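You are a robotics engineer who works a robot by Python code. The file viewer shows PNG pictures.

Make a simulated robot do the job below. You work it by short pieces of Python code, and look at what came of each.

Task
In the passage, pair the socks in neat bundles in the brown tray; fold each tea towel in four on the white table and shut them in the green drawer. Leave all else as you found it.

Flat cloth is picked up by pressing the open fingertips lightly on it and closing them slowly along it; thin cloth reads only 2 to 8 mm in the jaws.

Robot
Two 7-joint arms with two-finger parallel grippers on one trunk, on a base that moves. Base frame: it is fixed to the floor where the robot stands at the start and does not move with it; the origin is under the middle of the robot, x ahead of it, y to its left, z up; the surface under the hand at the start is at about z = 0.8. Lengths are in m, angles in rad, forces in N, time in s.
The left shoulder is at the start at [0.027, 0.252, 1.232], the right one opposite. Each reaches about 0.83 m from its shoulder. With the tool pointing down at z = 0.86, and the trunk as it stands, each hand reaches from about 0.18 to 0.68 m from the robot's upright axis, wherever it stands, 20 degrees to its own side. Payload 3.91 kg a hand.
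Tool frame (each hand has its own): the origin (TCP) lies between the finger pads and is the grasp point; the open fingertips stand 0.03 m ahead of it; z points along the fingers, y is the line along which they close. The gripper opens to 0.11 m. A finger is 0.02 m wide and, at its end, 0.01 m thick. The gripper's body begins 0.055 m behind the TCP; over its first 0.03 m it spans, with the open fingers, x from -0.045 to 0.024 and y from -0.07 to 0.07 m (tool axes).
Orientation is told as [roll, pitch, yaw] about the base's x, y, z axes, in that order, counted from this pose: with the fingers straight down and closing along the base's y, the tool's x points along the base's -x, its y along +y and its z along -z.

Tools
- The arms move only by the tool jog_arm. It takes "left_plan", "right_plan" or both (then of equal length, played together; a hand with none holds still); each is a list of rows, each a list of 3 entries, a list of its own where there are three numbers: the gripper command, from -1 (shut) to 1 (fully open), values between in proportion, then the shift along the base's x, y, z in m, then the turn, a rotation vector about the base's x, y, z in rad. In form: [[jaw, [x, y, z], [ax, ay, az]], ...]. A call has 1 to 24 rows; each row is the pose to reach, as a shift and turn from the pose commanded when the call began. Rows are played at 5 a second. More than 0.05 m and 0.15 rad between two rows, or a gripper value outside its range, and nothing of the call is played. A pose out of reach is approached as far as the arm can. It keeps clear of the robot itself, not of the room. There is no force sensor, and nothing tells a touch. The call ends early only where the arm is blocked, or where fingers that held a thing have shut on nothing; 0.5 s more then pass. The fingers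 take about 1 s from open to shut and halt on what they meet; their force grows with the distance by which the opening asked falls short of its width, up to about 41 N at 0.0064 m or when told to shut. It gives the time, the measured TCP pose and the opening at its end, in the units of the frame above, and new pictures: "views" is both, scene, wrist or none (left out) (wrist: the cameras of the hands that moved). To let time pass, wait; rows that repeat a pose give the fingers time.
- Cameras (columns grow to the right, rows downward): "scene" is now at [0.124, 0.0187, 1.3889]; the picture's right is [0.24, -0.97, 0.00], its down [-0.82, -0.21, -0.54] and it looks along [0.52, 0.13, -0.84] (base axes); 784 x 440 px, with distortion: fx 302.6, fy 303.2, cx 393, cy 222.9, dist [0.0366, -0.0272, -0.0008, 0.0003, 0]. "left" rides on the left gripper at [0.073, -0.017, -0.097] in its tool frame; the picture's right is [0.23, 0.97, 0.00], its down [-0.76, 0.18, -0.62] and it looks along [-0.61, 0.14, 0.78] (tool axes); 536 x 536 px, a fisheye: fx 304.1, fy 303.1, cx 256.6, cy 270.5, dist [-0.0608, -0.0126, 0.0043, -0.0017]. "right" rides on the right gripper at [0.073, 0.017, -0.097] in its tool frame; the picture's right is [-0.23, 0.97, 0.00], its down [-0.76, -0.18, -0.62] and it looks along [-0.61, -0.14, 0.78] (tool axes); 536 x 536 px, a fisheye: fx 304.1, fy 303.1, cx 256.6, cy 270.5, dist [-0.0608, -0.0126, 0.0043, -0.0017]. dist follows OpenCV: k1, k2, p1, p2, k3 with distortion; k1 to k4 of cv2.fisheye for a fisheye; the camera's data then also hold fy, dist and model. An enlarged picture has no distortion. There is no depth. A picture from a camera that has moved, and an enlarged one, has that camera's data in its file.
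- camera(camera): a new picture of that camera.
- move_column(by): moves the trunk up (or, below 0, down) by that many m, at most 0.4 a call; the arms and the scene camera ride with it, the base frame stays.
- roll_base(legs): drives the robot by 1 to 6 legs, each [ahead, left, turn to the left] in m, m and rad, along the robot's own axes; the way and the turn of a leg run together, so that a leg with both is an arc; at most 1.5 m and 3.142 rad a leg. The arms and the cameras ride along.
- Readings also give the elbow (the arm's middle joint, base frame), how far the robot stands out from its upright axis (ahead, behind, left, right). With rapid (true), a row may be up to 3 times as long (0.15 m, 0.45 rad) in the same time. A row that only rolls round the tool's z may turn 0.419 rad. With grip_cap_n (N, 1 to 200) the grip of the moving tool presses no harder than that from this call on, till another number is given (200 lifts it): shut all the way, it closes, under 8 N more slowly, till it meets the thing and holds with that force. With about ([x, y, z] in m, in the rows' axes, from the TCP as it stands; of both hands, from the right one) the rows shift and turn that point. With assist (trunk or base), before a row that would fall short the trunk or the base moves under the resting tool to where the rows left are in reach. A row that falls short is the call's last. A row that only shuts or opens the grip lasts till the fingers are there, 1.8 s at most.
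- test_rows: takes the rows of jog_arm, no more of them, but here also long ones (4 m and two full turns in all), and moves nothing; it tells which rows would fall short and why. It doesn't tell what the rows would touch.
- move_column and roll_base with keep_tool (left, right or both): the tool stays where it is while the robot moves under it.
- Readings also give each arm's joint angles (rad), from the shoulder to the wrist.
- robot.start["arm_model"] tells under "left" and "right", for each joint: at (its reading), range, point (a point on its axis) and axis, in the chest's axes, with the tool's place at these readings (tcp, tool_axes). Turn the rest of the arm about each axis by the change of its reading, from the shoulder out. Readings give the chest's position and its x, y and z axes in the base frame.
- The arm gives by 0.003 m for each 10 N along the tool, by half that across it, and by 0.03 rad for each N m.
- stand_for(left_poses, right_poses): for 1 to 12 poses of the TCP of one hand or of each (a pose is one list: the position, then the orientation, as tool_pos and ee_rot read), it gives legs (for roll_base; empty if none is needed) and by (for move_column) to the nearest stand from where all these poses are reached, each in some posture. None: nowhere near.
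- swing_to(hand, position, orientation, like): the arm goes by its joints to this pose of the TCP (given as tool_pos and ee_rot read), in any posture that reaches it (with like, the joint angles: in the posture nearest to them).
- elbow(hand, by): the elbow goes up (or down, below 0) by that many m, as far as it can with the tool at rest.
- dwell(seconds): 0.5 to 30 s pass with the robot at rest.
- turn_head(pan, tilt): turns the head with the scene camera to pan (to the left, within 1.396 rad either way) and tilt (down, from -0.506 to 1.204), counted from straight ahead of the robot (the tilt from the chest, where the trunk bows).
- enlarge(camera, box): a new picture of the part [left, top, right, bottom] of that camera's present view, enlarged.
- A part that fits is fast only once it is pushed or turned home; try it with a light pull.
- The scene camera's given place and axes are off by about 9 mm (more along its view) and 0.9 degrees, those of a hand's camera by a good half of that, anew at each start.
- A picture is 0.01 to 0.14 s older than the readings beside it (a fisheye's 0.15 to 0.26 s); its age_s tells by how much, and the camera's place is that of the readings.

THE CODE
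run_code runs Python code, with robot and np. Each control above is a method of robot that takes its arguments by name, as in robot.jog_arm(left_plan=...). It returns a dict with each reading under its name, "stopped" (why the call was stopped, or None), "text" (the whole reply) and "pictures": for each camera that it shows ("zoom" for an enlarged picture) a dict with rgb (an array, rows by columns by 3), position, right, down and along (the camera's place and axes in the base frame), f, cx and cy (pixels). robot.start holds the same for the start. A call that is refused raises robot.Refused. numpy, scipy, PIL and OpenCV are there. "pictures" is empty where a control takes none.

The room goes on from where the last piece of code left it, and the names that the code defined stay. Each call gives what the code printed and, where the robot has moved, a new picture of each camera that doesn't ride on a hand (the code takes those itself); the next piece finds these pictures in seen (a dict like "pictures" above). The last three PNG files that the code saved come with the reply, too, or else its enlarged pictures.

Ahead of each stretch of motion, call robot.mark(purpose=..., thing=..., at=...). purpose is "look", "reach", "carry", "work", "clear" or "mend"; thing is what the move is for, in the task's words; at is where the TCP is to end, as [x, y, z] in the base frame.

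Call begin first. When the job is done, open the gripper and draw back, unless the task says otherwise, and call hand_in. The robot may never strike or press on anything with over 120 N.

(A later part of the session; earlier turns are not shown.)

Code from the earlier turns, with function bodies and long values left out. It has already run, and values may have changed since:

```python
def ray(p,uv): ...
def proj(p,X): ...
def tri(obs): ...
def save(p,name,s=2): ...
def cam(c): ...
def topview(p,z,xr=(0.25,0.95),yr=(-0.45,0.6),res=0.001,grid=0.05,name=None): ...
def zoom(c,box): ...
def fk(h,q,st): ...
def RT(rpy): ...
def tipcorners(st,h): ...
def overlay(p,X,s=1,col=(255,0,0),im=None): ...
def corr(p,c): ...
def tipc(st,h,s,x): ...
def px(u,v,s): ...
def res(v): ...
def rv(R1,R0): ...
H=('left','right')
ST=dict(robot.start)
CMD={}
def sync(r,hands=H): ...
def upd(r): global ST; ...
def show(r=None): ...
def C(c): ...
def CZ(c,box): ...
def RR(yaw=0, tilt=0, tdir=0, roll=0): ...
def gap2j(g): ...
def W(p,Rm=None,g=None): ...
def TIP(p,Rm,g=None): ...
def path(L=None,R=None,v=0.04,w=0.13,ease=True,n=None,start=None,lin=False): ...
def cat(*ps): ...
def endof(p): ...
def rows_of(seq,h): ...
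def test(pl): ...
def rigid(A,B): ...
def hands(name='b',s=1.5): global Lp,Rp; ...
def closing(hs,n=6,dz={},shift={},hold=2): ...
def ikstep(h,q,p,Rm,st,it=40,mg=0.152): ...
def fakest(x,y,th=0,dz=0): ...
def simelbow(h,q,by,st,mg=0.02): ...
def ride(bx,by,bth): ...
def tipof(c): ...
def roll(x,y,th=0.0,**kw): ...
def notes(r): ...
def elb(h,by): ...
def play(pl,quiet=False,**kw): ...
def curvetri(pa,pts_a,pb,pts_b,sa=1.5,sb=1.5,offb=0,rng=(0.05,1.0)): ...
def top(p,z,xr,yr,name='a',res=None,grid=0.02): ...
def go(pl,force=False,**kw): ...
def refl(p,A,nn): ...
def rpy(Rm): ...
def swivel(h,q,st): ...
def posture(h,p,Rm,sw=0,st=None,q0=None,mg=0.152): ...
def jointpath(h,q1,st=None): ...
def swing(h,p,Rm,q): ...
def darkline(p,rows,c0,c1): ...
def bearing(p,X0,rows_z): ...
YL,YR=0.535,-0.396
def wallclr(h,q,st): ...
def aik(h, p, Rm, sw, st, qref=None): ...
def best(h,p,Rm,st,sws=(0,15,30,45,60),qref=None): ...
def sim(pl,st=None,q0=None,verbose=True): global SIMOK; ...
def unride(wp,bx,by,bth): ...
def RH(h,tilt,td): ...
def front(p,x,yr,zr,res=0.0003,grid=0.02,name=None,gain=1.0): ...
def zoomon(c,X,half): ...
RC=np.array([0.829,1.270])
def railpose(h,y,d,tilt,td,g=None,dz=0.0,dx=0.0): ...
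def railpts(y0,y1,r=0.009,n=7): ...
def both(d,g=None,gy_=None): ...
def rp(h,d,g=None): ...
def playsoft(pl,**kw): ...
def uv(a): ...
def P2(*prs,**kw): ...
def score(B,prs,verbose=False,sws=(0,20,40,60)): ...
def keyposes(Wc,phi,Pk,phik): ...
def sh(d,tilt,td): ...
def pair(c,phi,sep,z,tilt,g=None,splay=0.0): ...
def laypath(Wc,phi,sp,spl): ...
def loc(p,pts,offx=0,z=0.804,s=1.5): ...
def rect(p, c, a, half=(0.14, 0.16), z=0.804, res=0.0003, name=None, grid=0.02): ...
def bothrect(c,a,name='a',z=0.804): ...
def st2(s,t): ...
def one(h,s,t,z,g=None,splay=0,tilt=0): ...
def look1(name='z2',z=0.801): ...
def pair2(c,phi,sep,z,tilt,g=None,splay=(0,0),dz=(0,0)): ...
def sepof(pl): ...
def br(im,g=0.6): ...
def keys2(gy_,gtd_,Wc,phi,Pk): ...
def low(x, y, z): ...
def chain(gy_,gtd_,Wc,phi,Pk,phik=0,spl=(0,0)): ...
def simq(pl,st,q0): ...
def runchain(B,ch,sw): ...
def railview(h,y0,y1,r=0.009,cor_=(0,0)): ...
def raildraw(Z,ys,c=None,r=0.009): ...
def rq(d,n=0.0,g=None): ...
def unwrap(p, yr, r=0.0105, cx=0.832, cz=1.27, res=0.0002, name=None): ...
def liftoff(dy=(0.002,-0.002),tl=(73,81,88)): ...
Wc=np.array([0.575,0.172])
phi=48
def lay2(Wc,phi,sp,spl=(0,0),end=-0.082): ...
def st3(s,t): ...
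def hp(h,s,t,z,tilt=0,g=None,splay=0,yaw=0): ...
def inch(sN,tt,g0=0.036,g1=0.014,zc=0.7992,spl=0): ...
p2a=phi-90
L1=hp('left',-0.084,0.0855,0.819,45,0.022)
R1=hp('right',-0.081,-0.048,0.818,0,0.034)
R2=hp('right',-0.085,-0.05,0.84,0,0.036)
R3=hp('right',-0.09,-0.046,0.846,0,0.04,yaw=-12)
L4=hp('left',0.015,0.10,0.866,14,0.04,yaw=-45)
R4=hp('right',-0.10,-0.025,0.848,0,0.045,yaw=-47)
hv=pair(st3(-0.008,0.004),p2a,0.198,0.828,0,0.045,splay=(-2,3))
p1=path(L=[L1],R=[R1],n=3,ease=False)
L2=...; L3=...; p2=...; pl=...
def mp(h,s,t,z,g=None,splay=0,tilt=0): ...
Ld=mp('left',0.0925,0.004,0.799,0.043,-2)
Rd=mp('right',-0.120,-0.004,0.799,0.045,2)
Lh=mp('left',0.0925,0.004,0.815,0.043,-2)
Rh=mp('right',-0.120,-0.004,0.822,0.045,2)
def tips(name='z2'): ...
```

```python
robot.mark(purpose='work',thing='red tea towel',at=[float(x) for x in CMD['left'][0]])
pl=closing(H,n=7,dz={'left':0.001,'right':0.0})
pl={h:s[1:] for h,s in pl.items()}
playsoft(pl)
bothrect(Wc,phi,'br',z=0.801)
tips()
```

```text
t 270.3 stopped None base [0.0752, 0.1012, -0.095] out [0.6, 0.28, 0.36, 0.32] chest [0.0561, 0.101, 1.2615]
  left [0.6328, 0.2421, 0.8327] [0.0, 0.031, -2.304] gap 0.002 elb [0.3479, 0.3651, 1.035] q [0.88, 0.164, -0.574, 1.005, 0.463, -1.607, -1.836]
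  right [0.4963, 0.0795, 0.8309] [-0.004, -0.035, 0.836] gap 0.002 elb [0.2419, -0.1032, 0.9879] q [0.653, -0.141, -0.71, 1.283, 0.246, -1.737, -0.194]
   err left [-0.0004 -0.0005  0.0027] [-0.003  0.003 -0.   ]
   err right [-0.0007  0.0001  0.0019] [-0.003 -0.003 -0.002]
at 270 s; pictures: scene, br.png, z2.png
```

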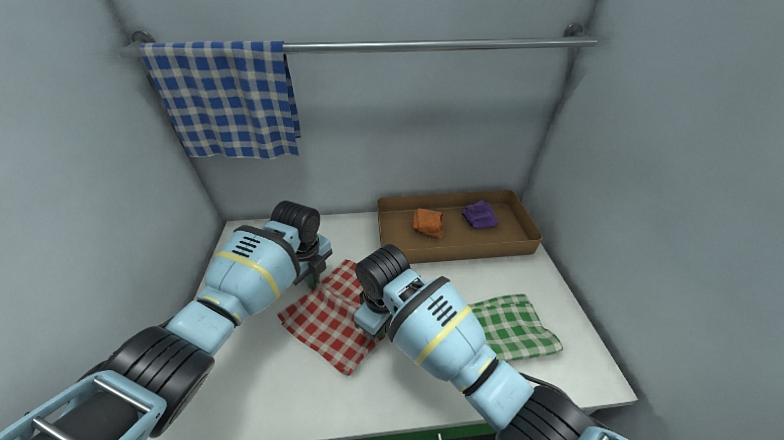

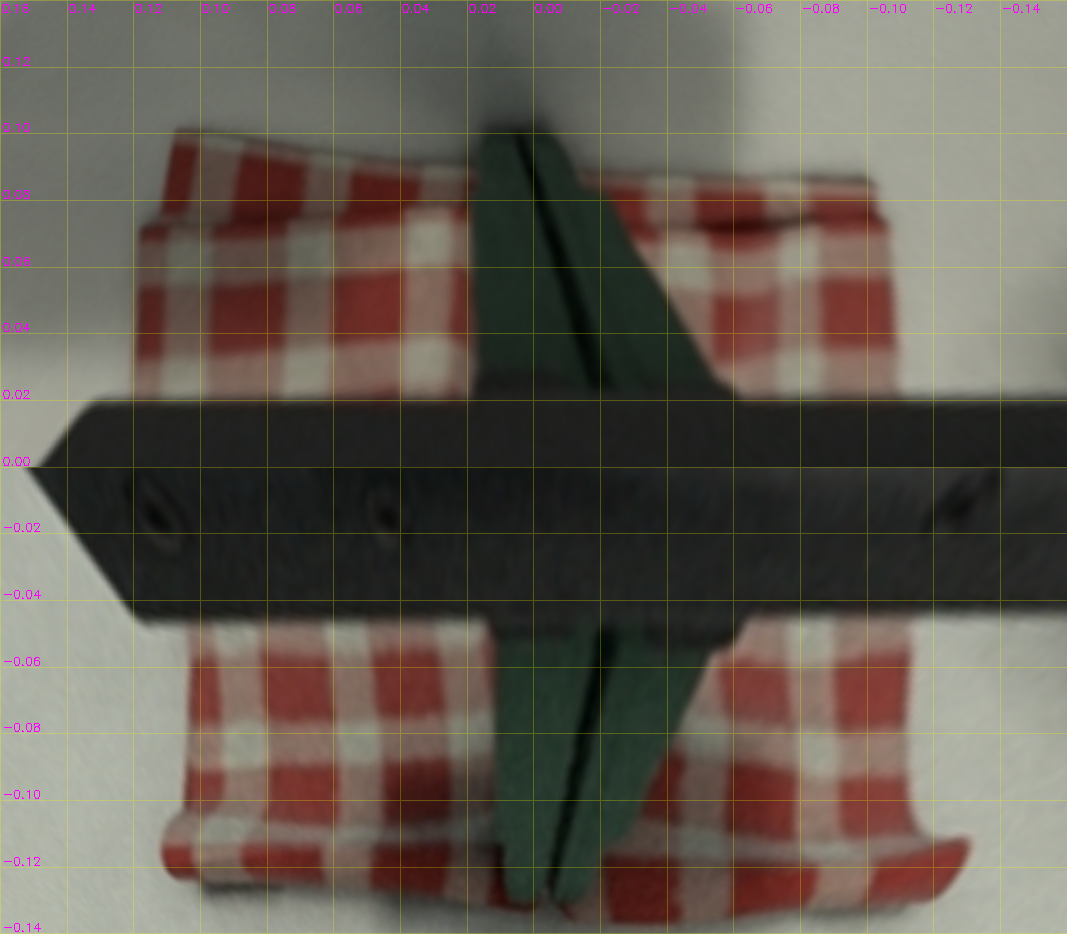

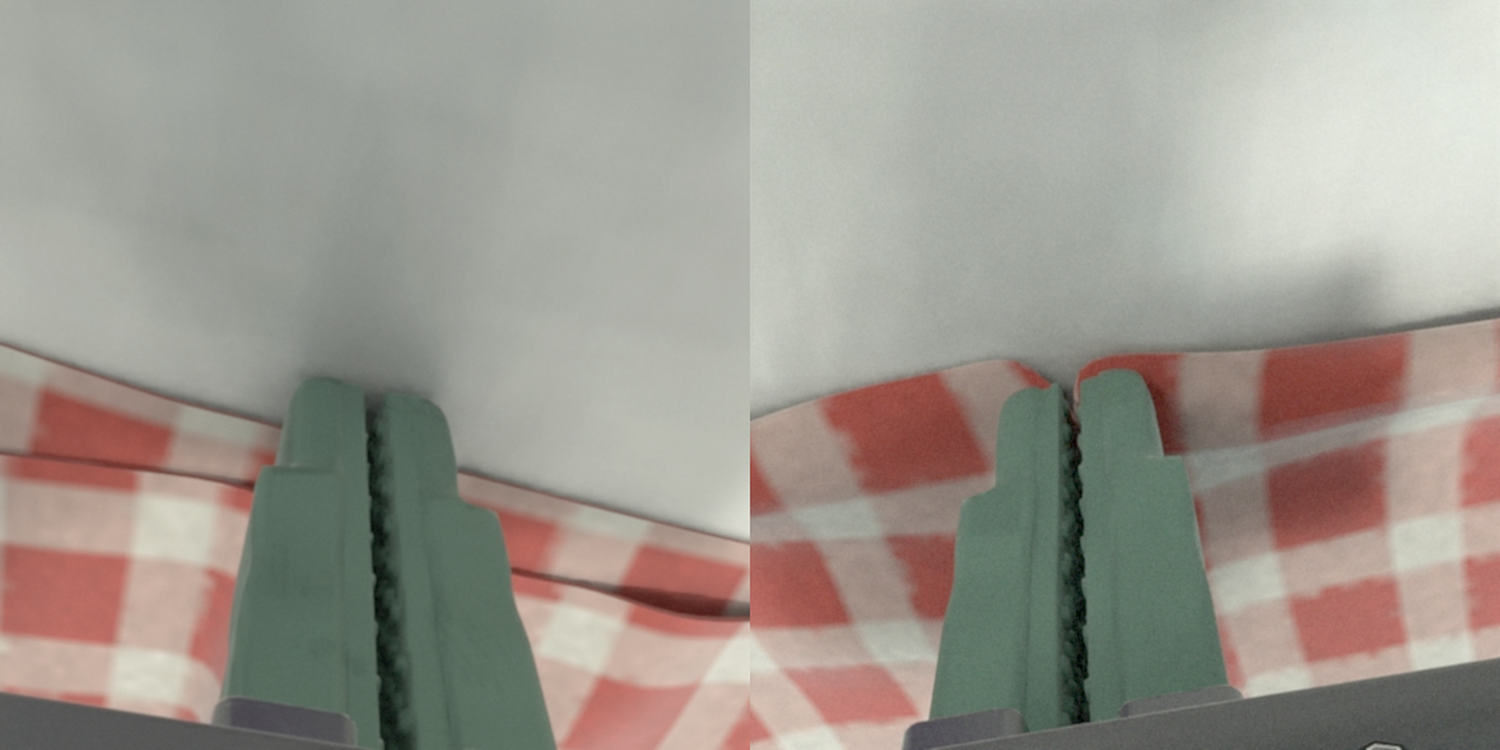

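```python
tl,tr=tipof(CMD['left']),tipof(CMD['right'])
c0=(tl+tr)[:2]/2;phs=np.degrees(np.arctan2(*(tl-tr)[1::-1]))-90;sp_=np.linalg.norm((tl-tr)[:2])-0.002
print(c0,phs,sp_)
Pk=np.array([0.425,0.077])
k1=pair2(c0+[0.006,-0.003],phs+2,sp_,0.86,15,None,(-1,1))
k2=pair2(c0+[0.012,-0.035],phs+17,sp_,0.922,30,None,(0,0))
k3=pair2(Pk+[0.135,0.006],-3,sp_,0.924,38)
k4=pair2(Pk+[0.10,0.0],0,sp_,0.89,38);k5=pair2(Pk+[0.05,0],0,sp_,0.843,38);k6=pair2(Pk,0,sp_,0.812,38)
pA=P2(k1,k2,k3,v=0.022,w=0.1);pB=P2(k4,k5,k6,v=0.018,start=endof(pA))
sim(cat(pA,pB));print(sepof(cat(pA,pB)))
robot.mark(purpose='work',thing='red tea towel',at=[float(x) for x in k3['left'][0]])
go(pA)
hands('h')
Z=CZ('scene',[260,190,490,370]);save(Z,'zs',1.3)
```

```text
[0.5658 0.1618] -39.84400060038142 0.21065053491585672
 sim left n 24 wall clr 0.052 @ 5 elb y 0.37 0.411 zmin 0.928 maxerr 0.0001 q2min 0.14 q [-0.01  0.22 -0.69  2.09 -0.4  -1.39 -0.76]
 sim right n 24 wall clr 0.003 @ 23 elb y -0.321 -0.104 zmin 0.989 maxerr 0.0001 q2min -0.14 q [ 0.68  0.57 -1.42  2.06 -0.02 -1.42 -0.2 ]
[0.2135 0.2133 0.2116 0.2095 0.2084 0.2088 0.2102 0.211  0.2106 0.2101
 0.2102 0.2107 0.2106 0.2106 0.2106 0.2107 0.2107 0.2107 0.2107 0.2107
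 0.2107 0.2107 0.2107 0.2107]
 sim left n 12 wall clr 0.052 @ 5 elb y 0.37 0.411 zmin 0.949 maxerr 0.0 q2min 0.14 q [ 0.42  0.14 -0.51  1.99 -0.09 -1.62 -1.02]
 sim right n 12 wall clr 0.035 @ 11 elb y -0.289 -0.104 zmin 0.989 maxerr 0.0 q2min -0.14 q [ 0.97  0.43 -1.23  1.89  0.33 -1.51 -0.37]
t 273.9 stopped None base [0.0752, 0.1012, -0.095] out [0.5, 0.28, 0.34, 0.4] chest [0.0572, 0.1011, 1.2617]
  left [0.5462, 0.1891, 0.948] [0.658, 0.0, -1.623] gap 0.002 elb [0.221, 0.3649, 0.9479] q [0.408, 0.12, -0.49, 1.995, -0.098, -1.621, -1.042]
  right [0.5358, -0.0215, 0.9487] [-0.661, -0.002, 1.519] gap 0.002 elb [0.2459, -0.2539, 1.0071] q [0.749, 0.326, -0.949, 1.895, 0.171, -1.581, -0.62]
   err left [-0.0009 -0.      0.0004] [0.    0.005 0.   ]
   err right [-0.0002 -0.0003  0.0011] [0.002 0.002 0.001]
at 275 s; pictures: scene, h.png, zs.png
```

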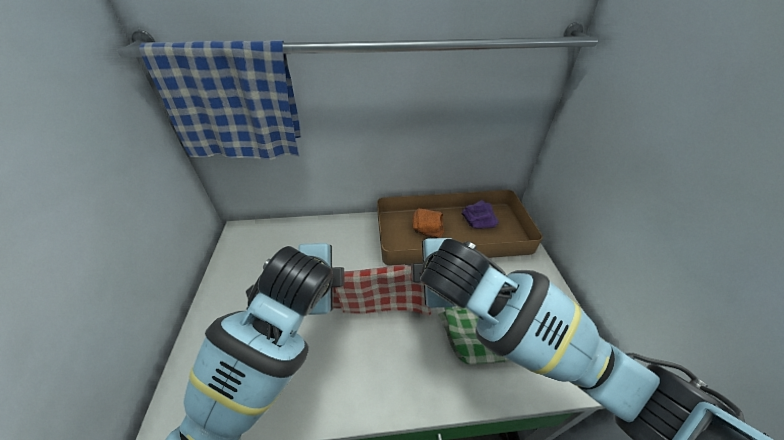

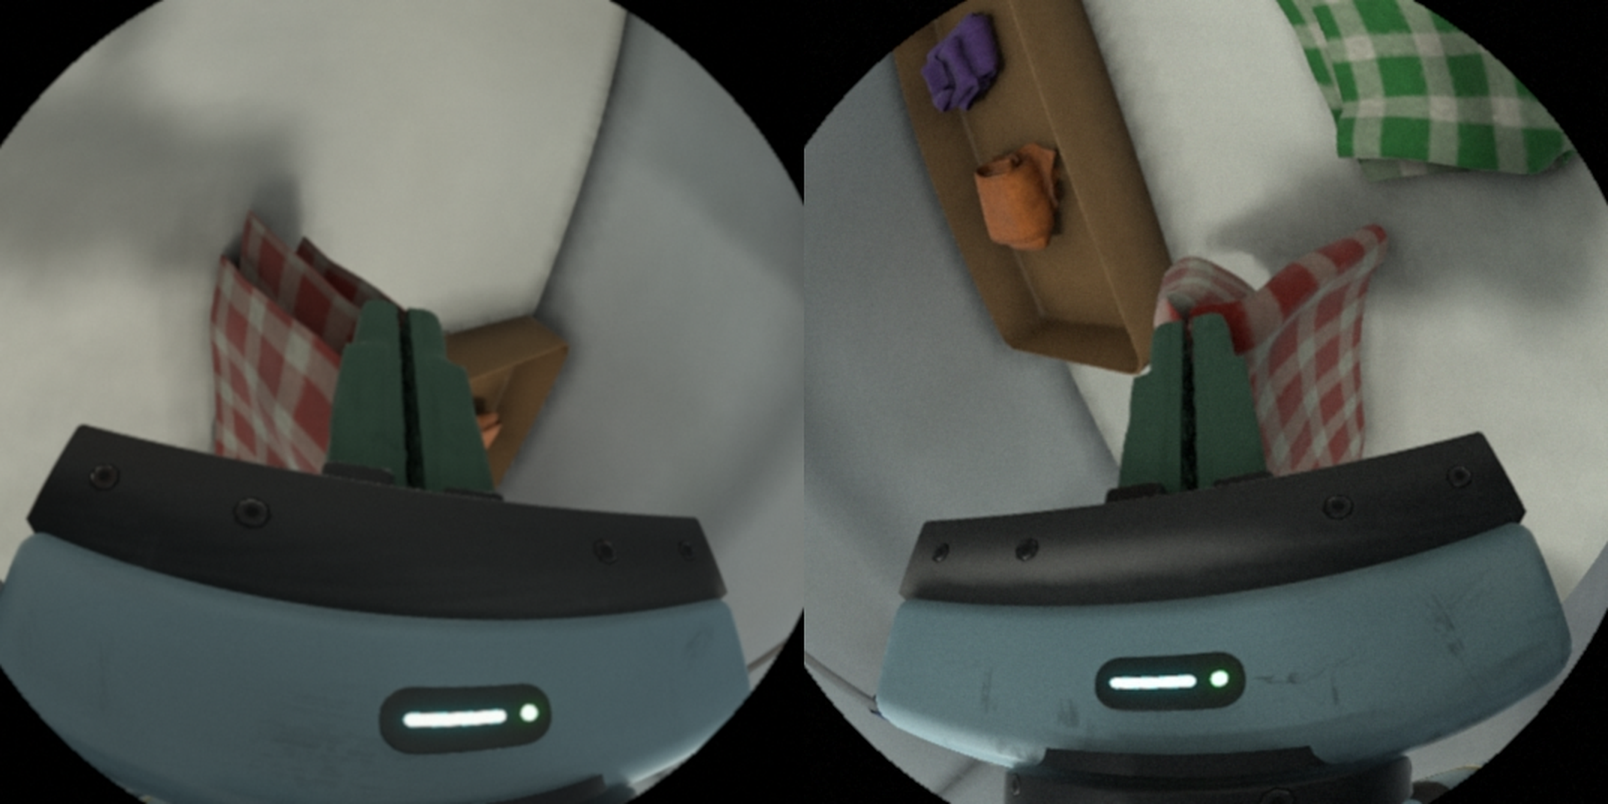

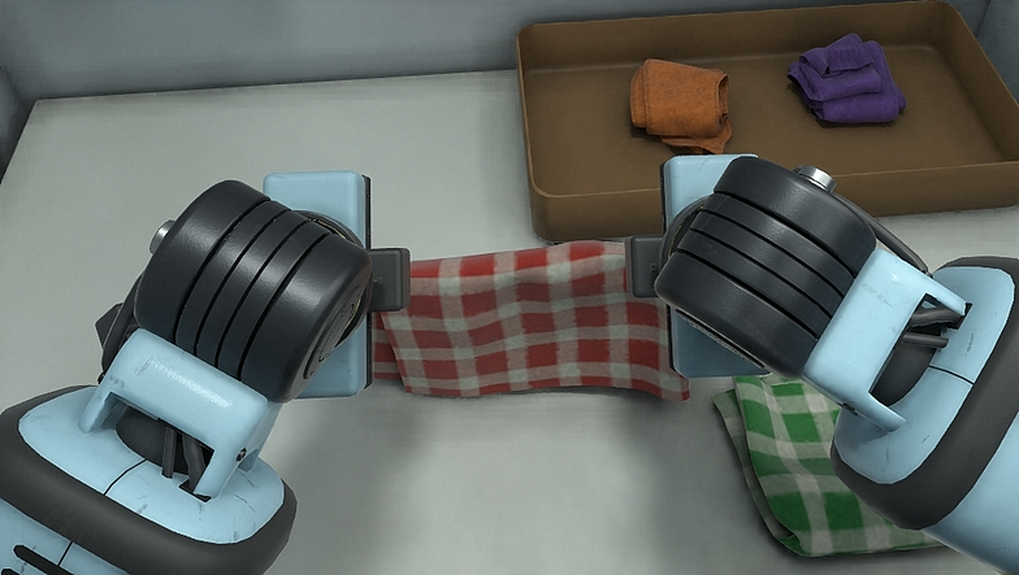

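```python
Zr=CZ('right',[215,120,420,330]);Zl=CZ('left',[120,110,320,320])
save(br(np.hstack([Zl['rgb'],Zr['rgb']])),'z2',1.5)
pB=P2(k4,k5,k6,v=0.018);sim(pB)
q=np.array(ST['right_joint angles']);print(swivel('right',q,ST))
for sw in (45,35,25,15):
    q,e,m=aik('right',CMD['right'][0],CMD['right'][1],sw,ST,q);print(sw,fk('right',q,ST)[2][3].round(3),q.round(2),simq({'right':pB['right']},ST,{'right':q})[1])
```

```text
sim left n 12 wall clr 0.063 @ 11 elb y 0.365 0.4 zmin 0.927 maxerr 0.0002 q2min 0.12 q [-0.03  0.2  -0.67  2.1  -0.41 -1.38 -0.79]
 sim right n 12 wall clr 0.028 @ 11 elb y -0.296 -0.258 zmin 0.97 maxerr 0.0001 q2min 0.34 q [ 0.41  0.5  -1.11  2.06 -0.12 -1.4  -0.46]
42.5254266786659
45 [ 0.251 -0.26   1.013] [ 0.78  0.34 -0.99  1.89  0.19 -1.57 -0.58] {'right': (np.float64(0.023), np.float64(0.0001), np.float64(1.9), np.float64(0.54), 43)}
35 [ 0.23  -0.233  0.988] [ 0.66  0.26 -0.85  1.89  0.09 -1.59 -0.73] {'right': (np.float64(0.046), np.float64(0.0001), np.float64(1.9), np.float64(0.43), 33)}
25 [ 0.21  -0.202  0.969] [ 0.56  0.16 -0.72  1.89 -0.01 -1.6  -0.87] {'right': (np.float64(0.075), np.float64(0.0001), np.float64(1.9), np.float64(0.31), 22)}
15 [ 0.191 -0.167  0.955] [ 0.48  0.06 -0.6   1.89 -0.1  -1.59 -1.02] {'right': (np.float64(0.111), np.float64(0.0001), np.float64(1.9), np.float64(0.19), 12)}
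at 275 s; pictures: z2.png
```

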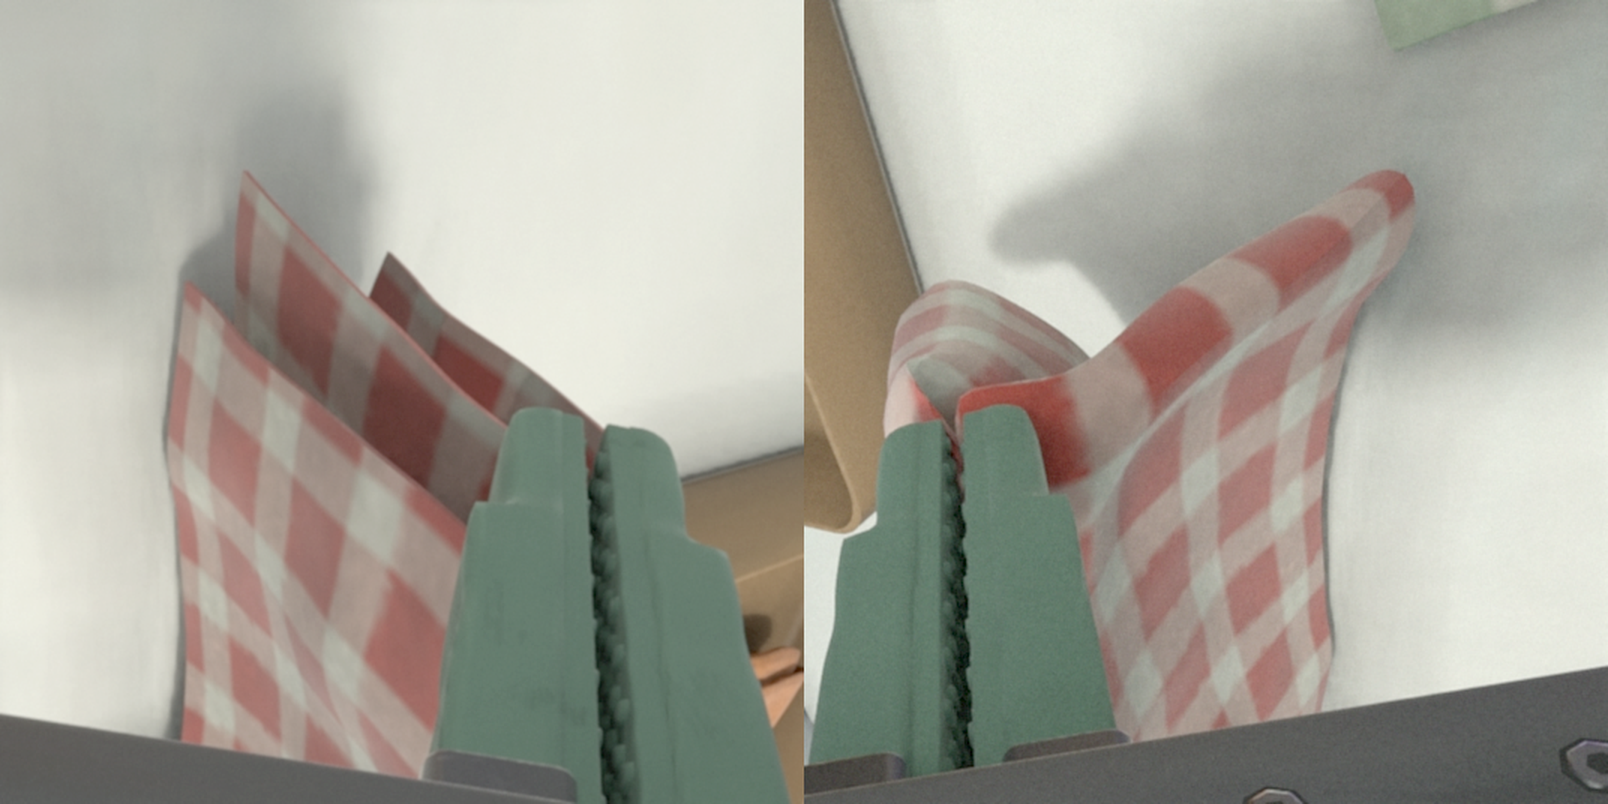

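```python
Pk=np.array([0.422,0.08])
k4=pair2(Pk+[0.094,0.002],-1,sp_,0.909,38);k5=pair2(Pk+[0.054,0],0,sp_,0.868,38);k55=pair2(Pk+[0.022,0],0,sp_,0.829,38);k6=pair2(Pk,0,sp_,0.812,38)
pB=P2(k4,k5,k55,k6,v=0.017)
robot.mark(purpose='work',thing='red tea towel',at=[float(x) for x in k6['left'][0]])
go(pB)
hands('h')
Z=CZ('scene',[280,270,500,420]);save(Z,'zs',1.3)
```

```text
sim left n 12 wall clr 0.059 @ 11 elb y 0.366 0.404 zmin 0.928 maxerr 0.0002 q2min 0.12 q [-0.04  0.21 -0.67  2.11 -0.41 -1.38 -0.78]
 sim right n 12 wall clr 0.029 @ 11 elb y -0.295 -0.257 zmin 0.969 maxerr 0.0001 q2min 0.34 q [ 0.41  0.5  -1.13  2.06 -0.12 -1.41 -0.45]
t 278.7 stopped None base [0.0752, 0.1012, -0.095] out [0.37, 0.28, 0.38, 0.46] chest [0.0571, 0.1011, 1.2617]
  left [0.4027, 0.1858, 0.8363] [0.667, 0.0, -1.574] gap 0.002 elb [0.0771, 0.4071, 0.9311] q [-0.031, 0.222, -0.681, 2.11, -0.407, -1.379, -0.771]
  right [0.4026, -0.0255, 0.8361] [-0.66, 0.0, 1.569] gap 0.002 elb [0.1369, -0.2951, 0.969] q [0.407, 0.496, -1.124, 2.063, -0.12, -1.414, -0.457]
   err left [-0.0008  0.0005  0.0007] [-0.    -0.004 -0.003]
   err right [-0.0009 -0.0002  0.0005] [ 0.     0.003 -0.002]
at 279 s; pictures: scene, h.png, zs.png
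```

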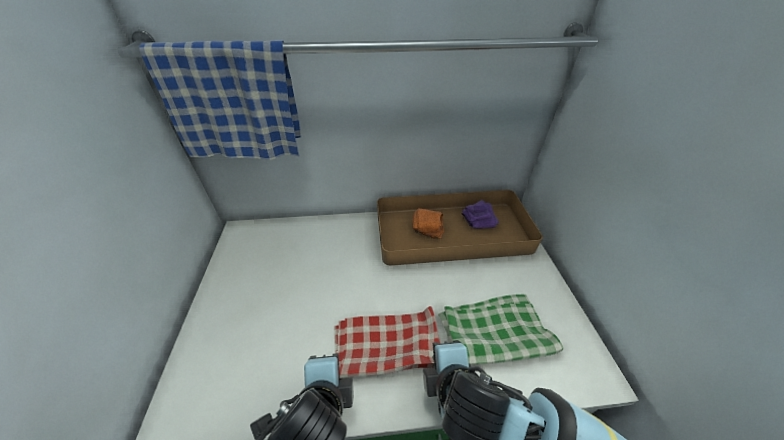

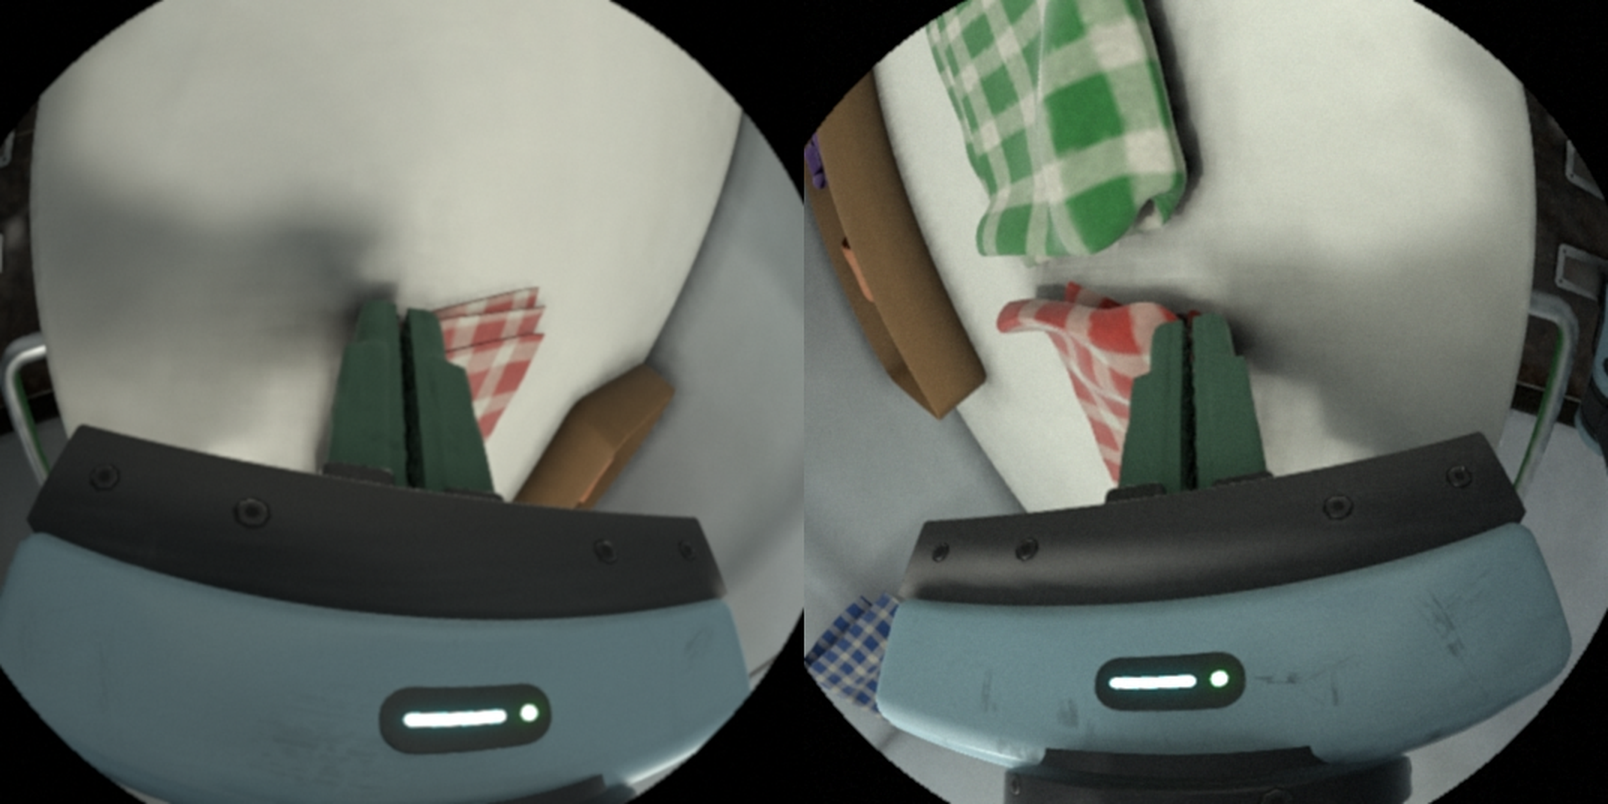

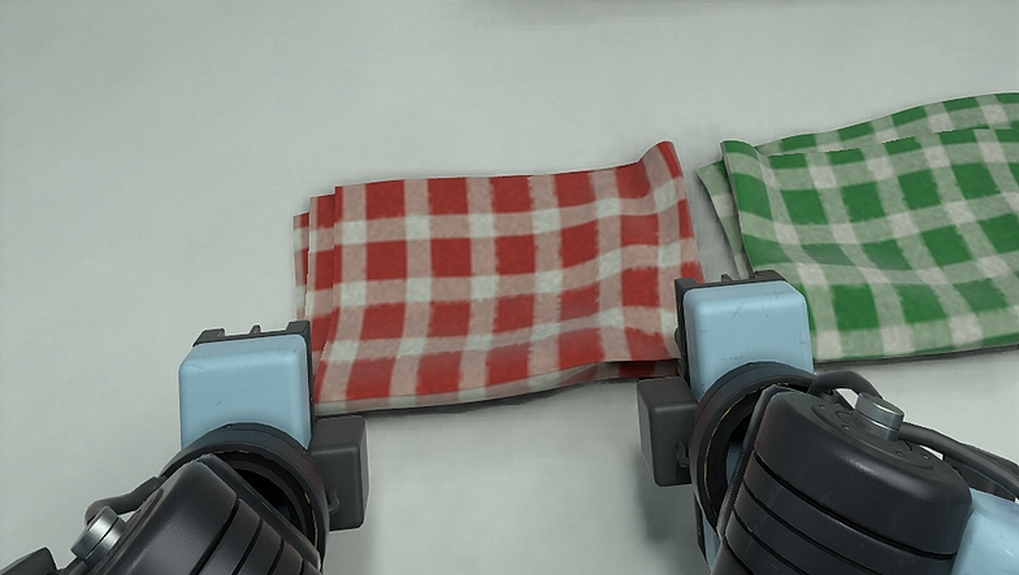

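```python
r1=pair2(Pk+[-0.002,0],0,sp_+0.004,0.817,38,0.026)
r2=pair2(Pk+[-0.02,0.008],0,sp_+0.012,0.842,39,0.03)
r3=pair2(Pk+[0.02,0.035],0,sp_,0.91,44,0.04)
p1=P2(r1,n=3,ease=False);p2=P2(r2,r3,v=0.025,start=endof(p1))
robot.mark(purpose='clear',thing='red tea towel',at=[float(x) for x in r3['left'][0]])
go(cat(p1,p2))
hands('h')
Zs=CZ('scene',[125,25,315,175])
front(Zs,0.822,(0.20,0.53),(1.02,1.30),name='f1',gain=1.4)
```

```text
sim left n 9 wall clr 0.036 @ 6 elb y 0.407 0.427 zmin 0.931 maxerr 0.0 q2min 0.22 q [ 0.03  0.27 -0.61  2.37 -0.35 -1.55 -0.88]
 sim right n 9 wall clr 0.025 @ 3 elb y -0.299 -0.26 zmin 0.967 maxerr 0.0 q2min 0.37 q [ 0.52  0.37 -1.11  2.2  -0.15 -1.65 -0.52]
t 281.4 stopped None base [0.0752, 0.1012, -0.095] out [0.4, 0.28, 0.43, 0.42] chest [0.0561, 0.1011, 1.2621]
  left [0.4208, 0.2205, 0.9325] [0.763, -0.004, -1.575] gap 0.0389 elb [0.1282, 0.4512, 0.9428] q [0.106, 0.374, -0.696, 2.368, -0.298, -1.595, -0.757]
  right [0.4207, 0.0092, 0.9322] [-0.763, 0.003, 1.569] gap 0.0401 elb [0.1759, -0.2591, 0.968] q [0.51, 0.368, -1.107, 2.201, -0.15, -1.651, -0.531]
   err left [-0.0004  0.0002  0.0009] [-0.004  0.005 -0.004]
   err right [-0.0005 -0.0005  0.0006] [-0.003  0.005 -0.002]
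at 281 s; pictures: scene, h.png, f1.png
```

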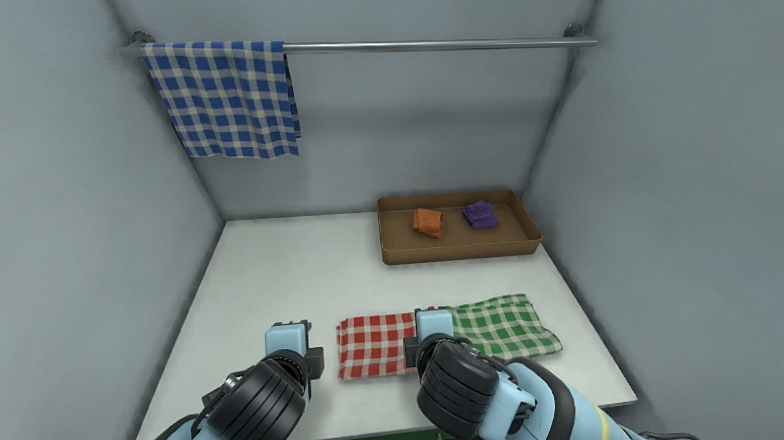

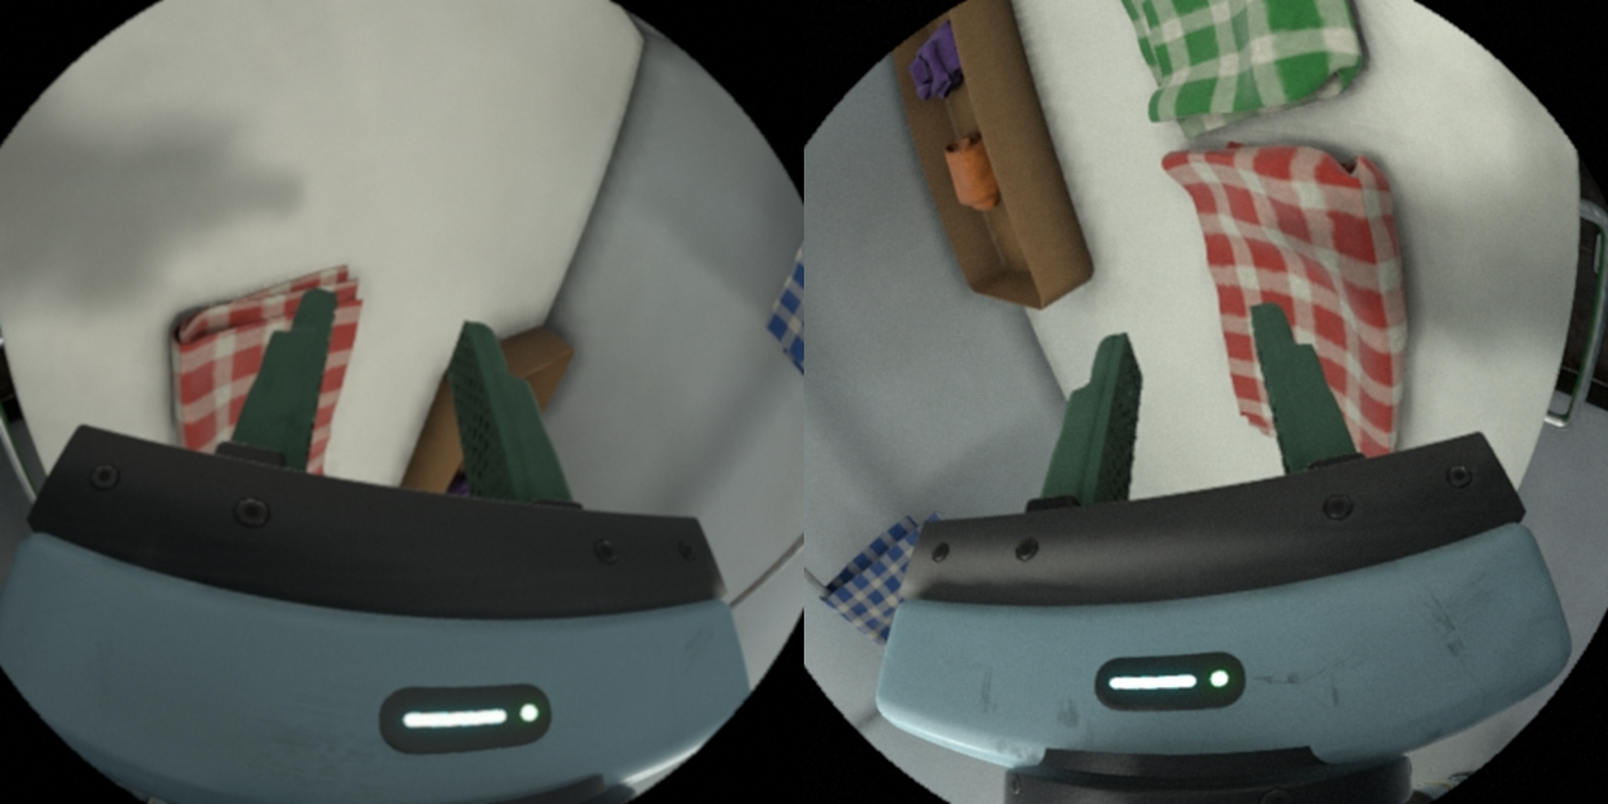

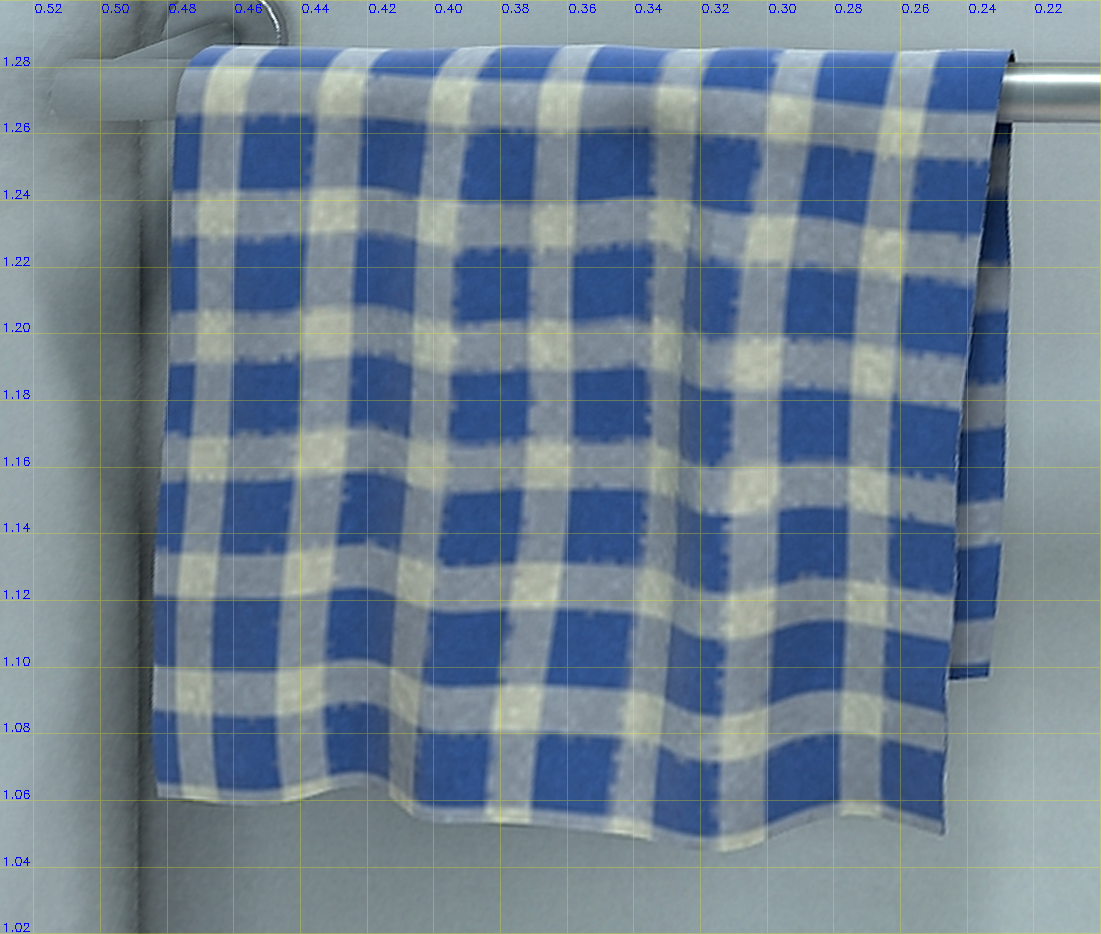

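```python
def chainb(gy_,gtd_,Wc,phi,spl=(0,0)):
    Wc=np.array(Wc);p2=phi-90
    sp=gy_['left']-gy_['right']
    s0={h:(*railpose(h,gy_[h],-0.10,69,gtd_[h],dz=-0.012)[:2],0) for h in H}
    rl={h:railpose(h,gy_[h],0.02,71,gtd_[h]) for h in H}
    rb={h:railpose(h,gy_[h],-0.015,71,gtd_[h]) for h in H}
    up1={h:TIP([RC[0]-0.075,gy_[h]-0.01,RC[1]+0.125],RH(h,82,gtd_[h])) for h in H}
    up={h:TIP([RC[0]-0.13,gy_[h]-0.02,RC[1]+0.175],RH(h,88,gtd_[h])) for h in H}
    a,b=lay2(Wc,phi,sp,spl)
    mid=pair((0.70,0.345),phi*0.7,sp,1.25,78,splay=spl)
    out=[]
    A=P2(rl,rb,up1,up,start=s0);out.append(A)
    A=P2(mid,*a,*b,start=endof(A));out.append(A)
    f=lambda h,s,t,z,tl,yw: pair(Wc+s*uv(phi)+t*uv(phi+90),phi+yw,0.0,z,tl)[h]
    hv=pair(Wc-0.008*uv(phi),p2,0.205,0.828,0);dn=pair(Wc-0.008*uv(phi),p2,0.205,0.80,0)
    A=path(L=[f('left',-0.106,0.095,0.838,42,-8),f('left',-0.08,0.10,0.868,31,-20),f('left',0.015,0.085,0.866,14,-50),hv['left'],dn['left']],
           R=[f('right',-0.11,-0.087,0.836,42,0),f('right',-0.12,-0.075,0.865,30,-15),f('right',-0.115,-0.04,0.86,12,-50),hv['right'],dn['right']],start=endof(A));out.append(A)
    A=P2(pair(Wc+[0.0,0],p2+2,0.205,0.86,15),pair(Wc+[0.0,0.0],p2*0.55,0.205,0.922,30),pair(Wc+[0,0.005],0,0.205,0.924,38,splay=(-6,0)),start=endof(A));out.append(A)
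    return s0,out
gy={'left':0.44,'right':0.272};gtd={'left':15,'right':12}
for B,Wc_,phi_ in [((0.17,0.11,0.15),(0.635,0.30),42),((0.15,0.13,0.1),(0.635,0.30),42),((0.17,0.12,0.0),(0.635,0.30),42),((0.15,0.11,0.2),(0.635,0.30),42)]:
    print(B,Wc_,phi_);runchain(B,chainb(gy,gtd,Wc_,phi_),(5,45))
```

```text
(0.17, 0.11, 0.15) (0.635, 0.3) 42
   L 0.02 0.0001 1.46 0.22 7   R 0.195 0.0001 1.1 0.1 52
   L 0.052 0.0 1.89 -0.0 -15   R 0.116 0.0 1.23 0.15 51
   L 0.049 0.0002 0.72 0.02 21   R 0.099 0.0001 1.23 -0.02 19
   L 0.017 0.0 0.87 0.19 6   R 0.195 0.0002 1.25 -0.03 82
(0.15, 0.13, 0.1) (0.635, 0.3) 42
   L 0.02 0.0002 1.43 0.22 8   R 0.213 0.0 1.0 0.07 51
   L 0.052 0.0 1.83 -0.03 -15   R 0.127 0.0 1.14 0.16 53
   L 0.042 0.0002 0.63 -0.01 19   R 0.108 0.0001 1.17 -0.04 18
   L 0.017 0.0001 0.81 0.17 5   R 0.202 0.0002 1.2 -0.04 77
(0.17, 0.12, 0.0) (0.635, 0.3) 42
   L 0.02 0.0 1.65 0.31 7   R 0.202 0.0002 0.91 0.03 79
   L 0.052 0.0 1.96 0.03 -15   R 0.121 0.0 1.06 0.2 77
   L 0.003 0.0 1.04 0.05 30   R 0.1 0.0 1.1 0.06 49
   L -0.023 0.0001 1.14 0.37 17   R 0.202 0.0002 1.13 0.01 77
(0.15, 0.11, 0.2) (0.635, 0.3) 42
   L 0.02 0.0001 1.28 0.19 7   R 0.197 0.0002 1.07 0.15 52
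   L 0.052 0.0 1.78 -0.05 -15   R 0.117 0.0 1.21 0.2 52
   L 0.053 0.0074 0.25 -0.02 18   R 0.1 0.0001 1.21 -0.0 18
   L 0.017 0.0001 0.49 0.12 3   R 0.197 0.0002 1.23 -0.01 81
at 281 s; pictures: none, as the robot has not moved
```

```python
def simq(pl,st,q0):
    res={};info={}
    for h,seq in pl.items():
        q=np.array(q0[h]);er=[];clr=[];Q=[];E=[]
        for p,Rm,j in seq:
            q,e=ikstep(h,q,p,Rm,st);er.append(e);clr.append(wallclr(h,q,st));Q.append(q);E.append(fk(h,q,st)[2][3][1])
        Q=np.array(Q);res[h]=q
        info[h]=('clr %.3f'%min(clr),'elb %.3f'%((YL-max(E) if h=='left' else min(E)-YR)-0.072),'err %.4f'%max(er),'q4 %.2f-%.2f'%(Q[:,3].min(),Q[:,3].max()),'q6 %.2f'%Q[:,5].min(),'body %.2f'%(Q[:,1]+np.interp(Q[:,0],[0.5,1.2],[0.12,0.28])).min(),'sw',round(swivel(h,q,st)))
    return res,info
for B,Wc_,phi_ in [((0.18,0.09,0.15),(0.64,0.29),42),((0.17,0.08,0.12),(0.635,0.29),42),((0.185,0.08,0.2),(0.64,0.29),42),((0.17,0.09,0.15),(0.635,0.295),50)]:
    print(B,Wc_,phi_);runchain(B,chainb(gy,gtd,Wc_,phi_),(5,50))
```

```text
(0.18, 0.09, 0.15) (0.64, 0.29) 42
   L clr 0.020 elb 0.074 err 0.0001 q4 1.50-2.01 q6 -1.62 body 0.26 sw 6   R clr 0.175 elb 0.285 err 0.0002 q4 1.06-1.58 q6 -1.67 body 0.07 sw 58
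   L clr 0.051 elb 0.076 err 0.0000 q4 1.92-2.25 q6 -1.68 body 0.01 sw -15   R clr 0.100 elb 0.100 err 0.0000 q4 1.22-1.71 q6 -1.64 body 0.13 sw 56
   L clr 0.061 elb 0.061 err 0.0002 q4 0.77-2.22 q6 -1.85 body 0.03 sw 22   R clr 0.083 elb 0.083 err 0.0001 q4 1.21-1.85 q6 -1.85 body -0.04 sw 19
   L clr 0.027 elb 0.039 err 0.0000 q4 0.91-1.99 q6 -1.65 body 0.21 sw 7   R clr 0.175 elb 0.213 err 0.0002 q4 1.23-1.63 q6 -1.85 body -0.05 sw 82
(0.17, 0.08, 0.12) (0.635, 0.29) 42
   L clr 0.020 elb 0.077 err 0.0001 q4 1.49-2.00 q6 -1.61 body 0.30 sw 6   R clr 0.164 elb 0.266 err 0.0000 q4 0.90-1.50 q6 -1.60 body 0.03 sw 68
   L clr 0.051 elb 0.079 err 0.0000 q4 1.93-2.25 q6 -1.67 body 0.00 sw -15   R clr 0.100 elb 0.100 err 0.0000 q4 1.11-1.61 q6 -1.57 body 0.15 sw 66
   L clr 0.063 elb 0.065 err 0.0001 q4 0.79-2.23 q6 -1.85 body 0.03 sw 22   R clr 0.081 elb 0.081 err 0.0001 q4 1.11-1.79 q6 -1.75 body 0.00 sw 32
   L clr 0.027 elb 0.042 err 0.0000 q4 0.93-2.00 q6 -1.66 body 0.24 sw 8   R clr 0.164 elb 0.210 err 0.0002 q4 1.13-1.56 q6 -1.86 body -0.04 sw 79
(0.185, 0.08, 0.2) (0.64, 0.29) 42
   L clr 0.020 elb 0.077 err 0.0002 q4 1.46-1.98 q6 -1.59 body 0.24 sw 6   R clr 0.167 elb 0.284 err 0.0001 q4 1.11-1.60 q6 -1.71 body 0.11 sw 58
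   L clr 0.051 elb 0.080 err 0.0000 q4 1.90-2.23 q6 -1.66 body 0.00 sw -15   R clr 0.095 elb 0.095 err 0.0000 q4 1.27-1.73 q6 -1.68 body 0.15 sw 55
   L clr 0.063 elb 0.070 err 0.0001 q4 0.69-2.20 q6 -1.84 body 0.03 sw 22   R clr 0.080 elb 0.080 err 0.0001 q4 1.24-1.88 q6 -1.86 body -0.01 sw 21
   L clr 0.027 elb 0.048 err 0.0000 q4 0.84-1.96 q6 -1.65 body 0.20 sw 7   R clr 0.167 elb 0.216 err 0.0002 q4 1.26-1.65 q6 -1.86 body -0.02 sw 85
(0.17, 0.09, 0.15) (0.635, 0.295) 50
   L clr 0.020 elb 0.075 err 0.0002 q4 1.45-1.98 q6 -1.59 body 0.26 sw 6   R clr 0.175 elb 0.285 err 0.0000 q4 1.01-1.56 q6 -1.63 body 0.06 sw 58
   L clr 0.054 elb 0.078 err 0.0000 q4 1.82-2.20 q6 -1.69 body -0.04 sw -15   R clr 0.100 elb 0.100 err 0.0001 q4 1.09-1.66 q6 -1.59 body 0.14 sw 61
   L clr 0.053 elb 0.053 err 0.0002 q4 0.81-2.16 q6 -1.85 body -0.01 sw 24   R clr 0.078 elb 0.078 err 0.0001 q4 1.17-1.77 q6 -1.78 body 0.03 sw 28
   L clr 0.022 elb 0.026 err 0.0000 q4 0.95-1.97 q6 -1.63 body 0.28 sw 12   R clr 0.175 elb 0.214 err 0.0002 q4 1.20-1.60 q6 -1.85 body 0.01 sw 75
at 281 s; pictures: none, as the robot has not moved
```

```python
Bx=(0.18,0.08,0.16)
pre={h:unride(railpose(h,gy[h],-0.10,69,gtd[h],0.04,dz=-0.012),*Bx) for h in H}
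print(pre['left'][0],pre['right'][0])
La=TIP([0.53,0.225,0.985],RH('left',52,0),0.04);Ra=TIP([0.52,0.035,0.985],RH('right',52,0),0.04)
pl=path(L=[La,pre['left']],R=[Ra,pre['right']],v=0.04)
q=sim(pl);print([swivel(h,q[h],ST) for h in H],[swivel(h,np.array(ST[h+'_joint angles']),ST) for h in H])
qq=np.array(ST['left_joint angles'])
for p,Rm,j in pl['left']:
    qq,e=ikstep('left',qq,p,Rm,ST);print(fk('left',qq,ST)[2][3].round(3),end=' ')
s2=fakest(*Bx);print([ (wallclr(h,q[h],s2),fk(h,q[h],s2)[2][3]) for h in H])
```

```text
[0.6727 0.285  1.3046] [0.6304 0.1288 1.3046]
 sim left n 13 wall clr 0.016 @ 0 elb y 0.408 0.447 zmin 0.943 maxerr 0.0 q2min 0.29 q [ 1.12  0.29 -0.33  1.92  0.11 -1.67 -1.14]
 sim right n 13 wall clr 0.072 @ 0 elb y -0.252 -0.088 zmin 0.971 maxerr 0.0 q2min -0.22 q [ 1.37 -0.22 -0.84  1.51 -0.08 -1.67 -0.75]
[np.float64(25.643741586156327), np.float64(42.652310340157335)] [np.float64(20.538232719122735), np.float64(35.73985702890361)]
[0.142 0.447 0.943] [0.169 0.441 0.945] [0.194 0.435 0.951] [0.219 0.43  0.958] [0.244 0.424 0.967] [0.268 0.42  0.98 ] [0.292 0.416 0.994] [0.314 0.413 1.011] [0.335 0.411 1.03 ] [0.354 0.41  1.05 ] [0.371 0.409 1.073] [0.386 0.408 1.098] [0.393 0.408 1.109] [(np.float64(0.005791891187896206), array([0.4099, 0.4572, 1.1095])), (np.float64(0.1654350528061505), array([ 0.5125, -0.0287,  1.1783]))]
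at 281 s; pictures: none, as the robot has not moved
```

```python
robot.mark(purpose='reach',thing='blue tea towel',at=[float(x) for x in railpose('left',gy['left'],0.009,71,15)[0]])
go(pl)
q=np.array(ST['left_joint angles']);print(swivel('left',q,ST))
for sw in (20,10,0,-10):
    q,e,m=aik('left',CMD['left'][0],CMD['left'][1],sw,ST,q);print(sw,fk('left',q,ST)[2][3].round(3),q.round(2),fk('left',q,fakest(*Bx))[2][3].round(3))
```

```text
sim left n 13 wall clr 0.016 @ 0 elb y 0.408 0.447 zmin 0.943 maxerr 0.0 q2min 0.29 q [ 1.12  0.29 -0.33  1.92  0.11 -1.67 -1.14]
 sim right n 13 wall clr 0.072 @ 0 elb y -0.252 -0.088 zmin 0.971 maxerr 0.0 q2min -0.22 q [ 1.37 -0.22 -0.84  1.51 -0.08 -1.67 -0.75]
t 284.5 stopped None base [0.0752, 0.1012, -0.095] out [0.62, 0.28, 0.41, 0.32] chest [0.057, 0.101, 1.2613]
  left [0.6723, 0.2851, 1.3052] [1.201, -0.002, -1.567] gap 0.0389 elb [0.394, 0.41, 1.11] q [1.131, 0.295, -0.328, 1.923, 0.124, -1.672, -1.138]
  right [0.6301, 0.1286, 1.3053] [-1.201, 0.002, 1.527] gap 0.0401 elb [0.371, -0.0879, 1.1789] q [1.384, -0.218, -0.838, 1.513, -0.072, -1.679, -0.747]
   err left [-0.0004  0.0001  0.0006] [-0.002  0.003 -0.003]
   err right [-0.0003 -0.0002  0.0007] [-0.002  0.003  0.002]
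25.883283559049765
20 [0.393 0.386 1.1  ] [ 1.1   0.22 -0.26  1.92  0.05 -1.68 -1.23] [0.415 0.436 1.1  ]
10 [0.389 0.345 1.089] [ 1.08  0.08 -0.15  1.92 -0.05 -1.68 -1.37] [0.422 0.395 1.089]
0 [0.383 0.303 1.086] [ 1.06 -0.06 -0.04  1.92 -0.16 -1.66 -1.52] [0.427 0.353 1.086]
-10 [0.375 0.261 1.089] [ 1.06 -0.19  0.07  1.92 -0.27 -1.63 -1.67] [0.43  0.31  1.089]
at 284 s; pictures: scene
```

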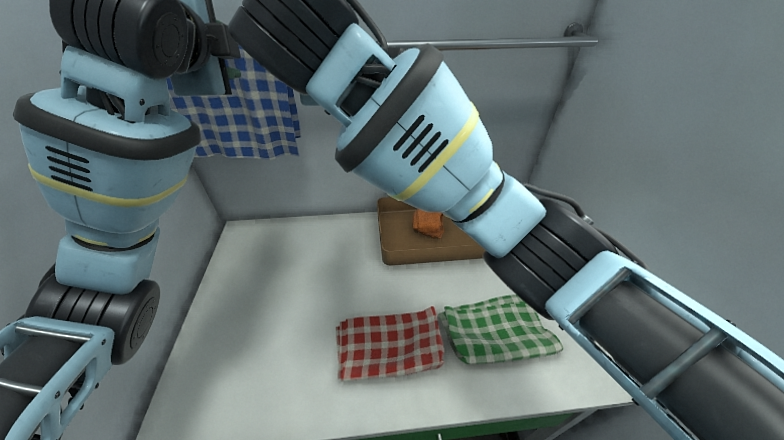

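```python
elb('left',-0.035)
q=np.array(ST['left_joint angles']);print(swivel('left',q,ST));e2=fk('left',q,fakest(*Bx))[2][3];print(e2,wallclr('left',q,fakest(*Bx)))
if e2[1]<0.415:
    r=roll(*Bx)
    hands('h')
```

```text
elbow left [0.388, 0.339, 1.0902] [1.073, 0.061, -0.131, 1.922, -0.063, -1.679, -1.398] out [0.62, 0.28, 0.33, 0.32]
8.43757328867018
[0.423  0.3892 1.0894] 0.04737607805088942
t 287.3 stopped None base [0.1784, 0.0771, 0.155] out [0.62, 0.28, 0.33, 0.32] chest [0.1619, 0.0757, 1.2616]
  left [0.7124, 0.407, 1.3048] [1.199, -0.003, -1.316] gap 0.0389 elb [0.4231, 0.3888, 1.0901] q [1.073, 0.061, -0.133, 1.922, -0.063, -1.679, -1.396]
  right [0.7106, 0.245, 1.304] [-1.201, 0.002, 1.779] gap 0.0401 elb [0.5118, -0.0298, 1.1791] q [1.379, -0.215, -0.84, 1.517, -0.072, -1.676, -0.747]
at 287 s; pictures: scene, h.png
```

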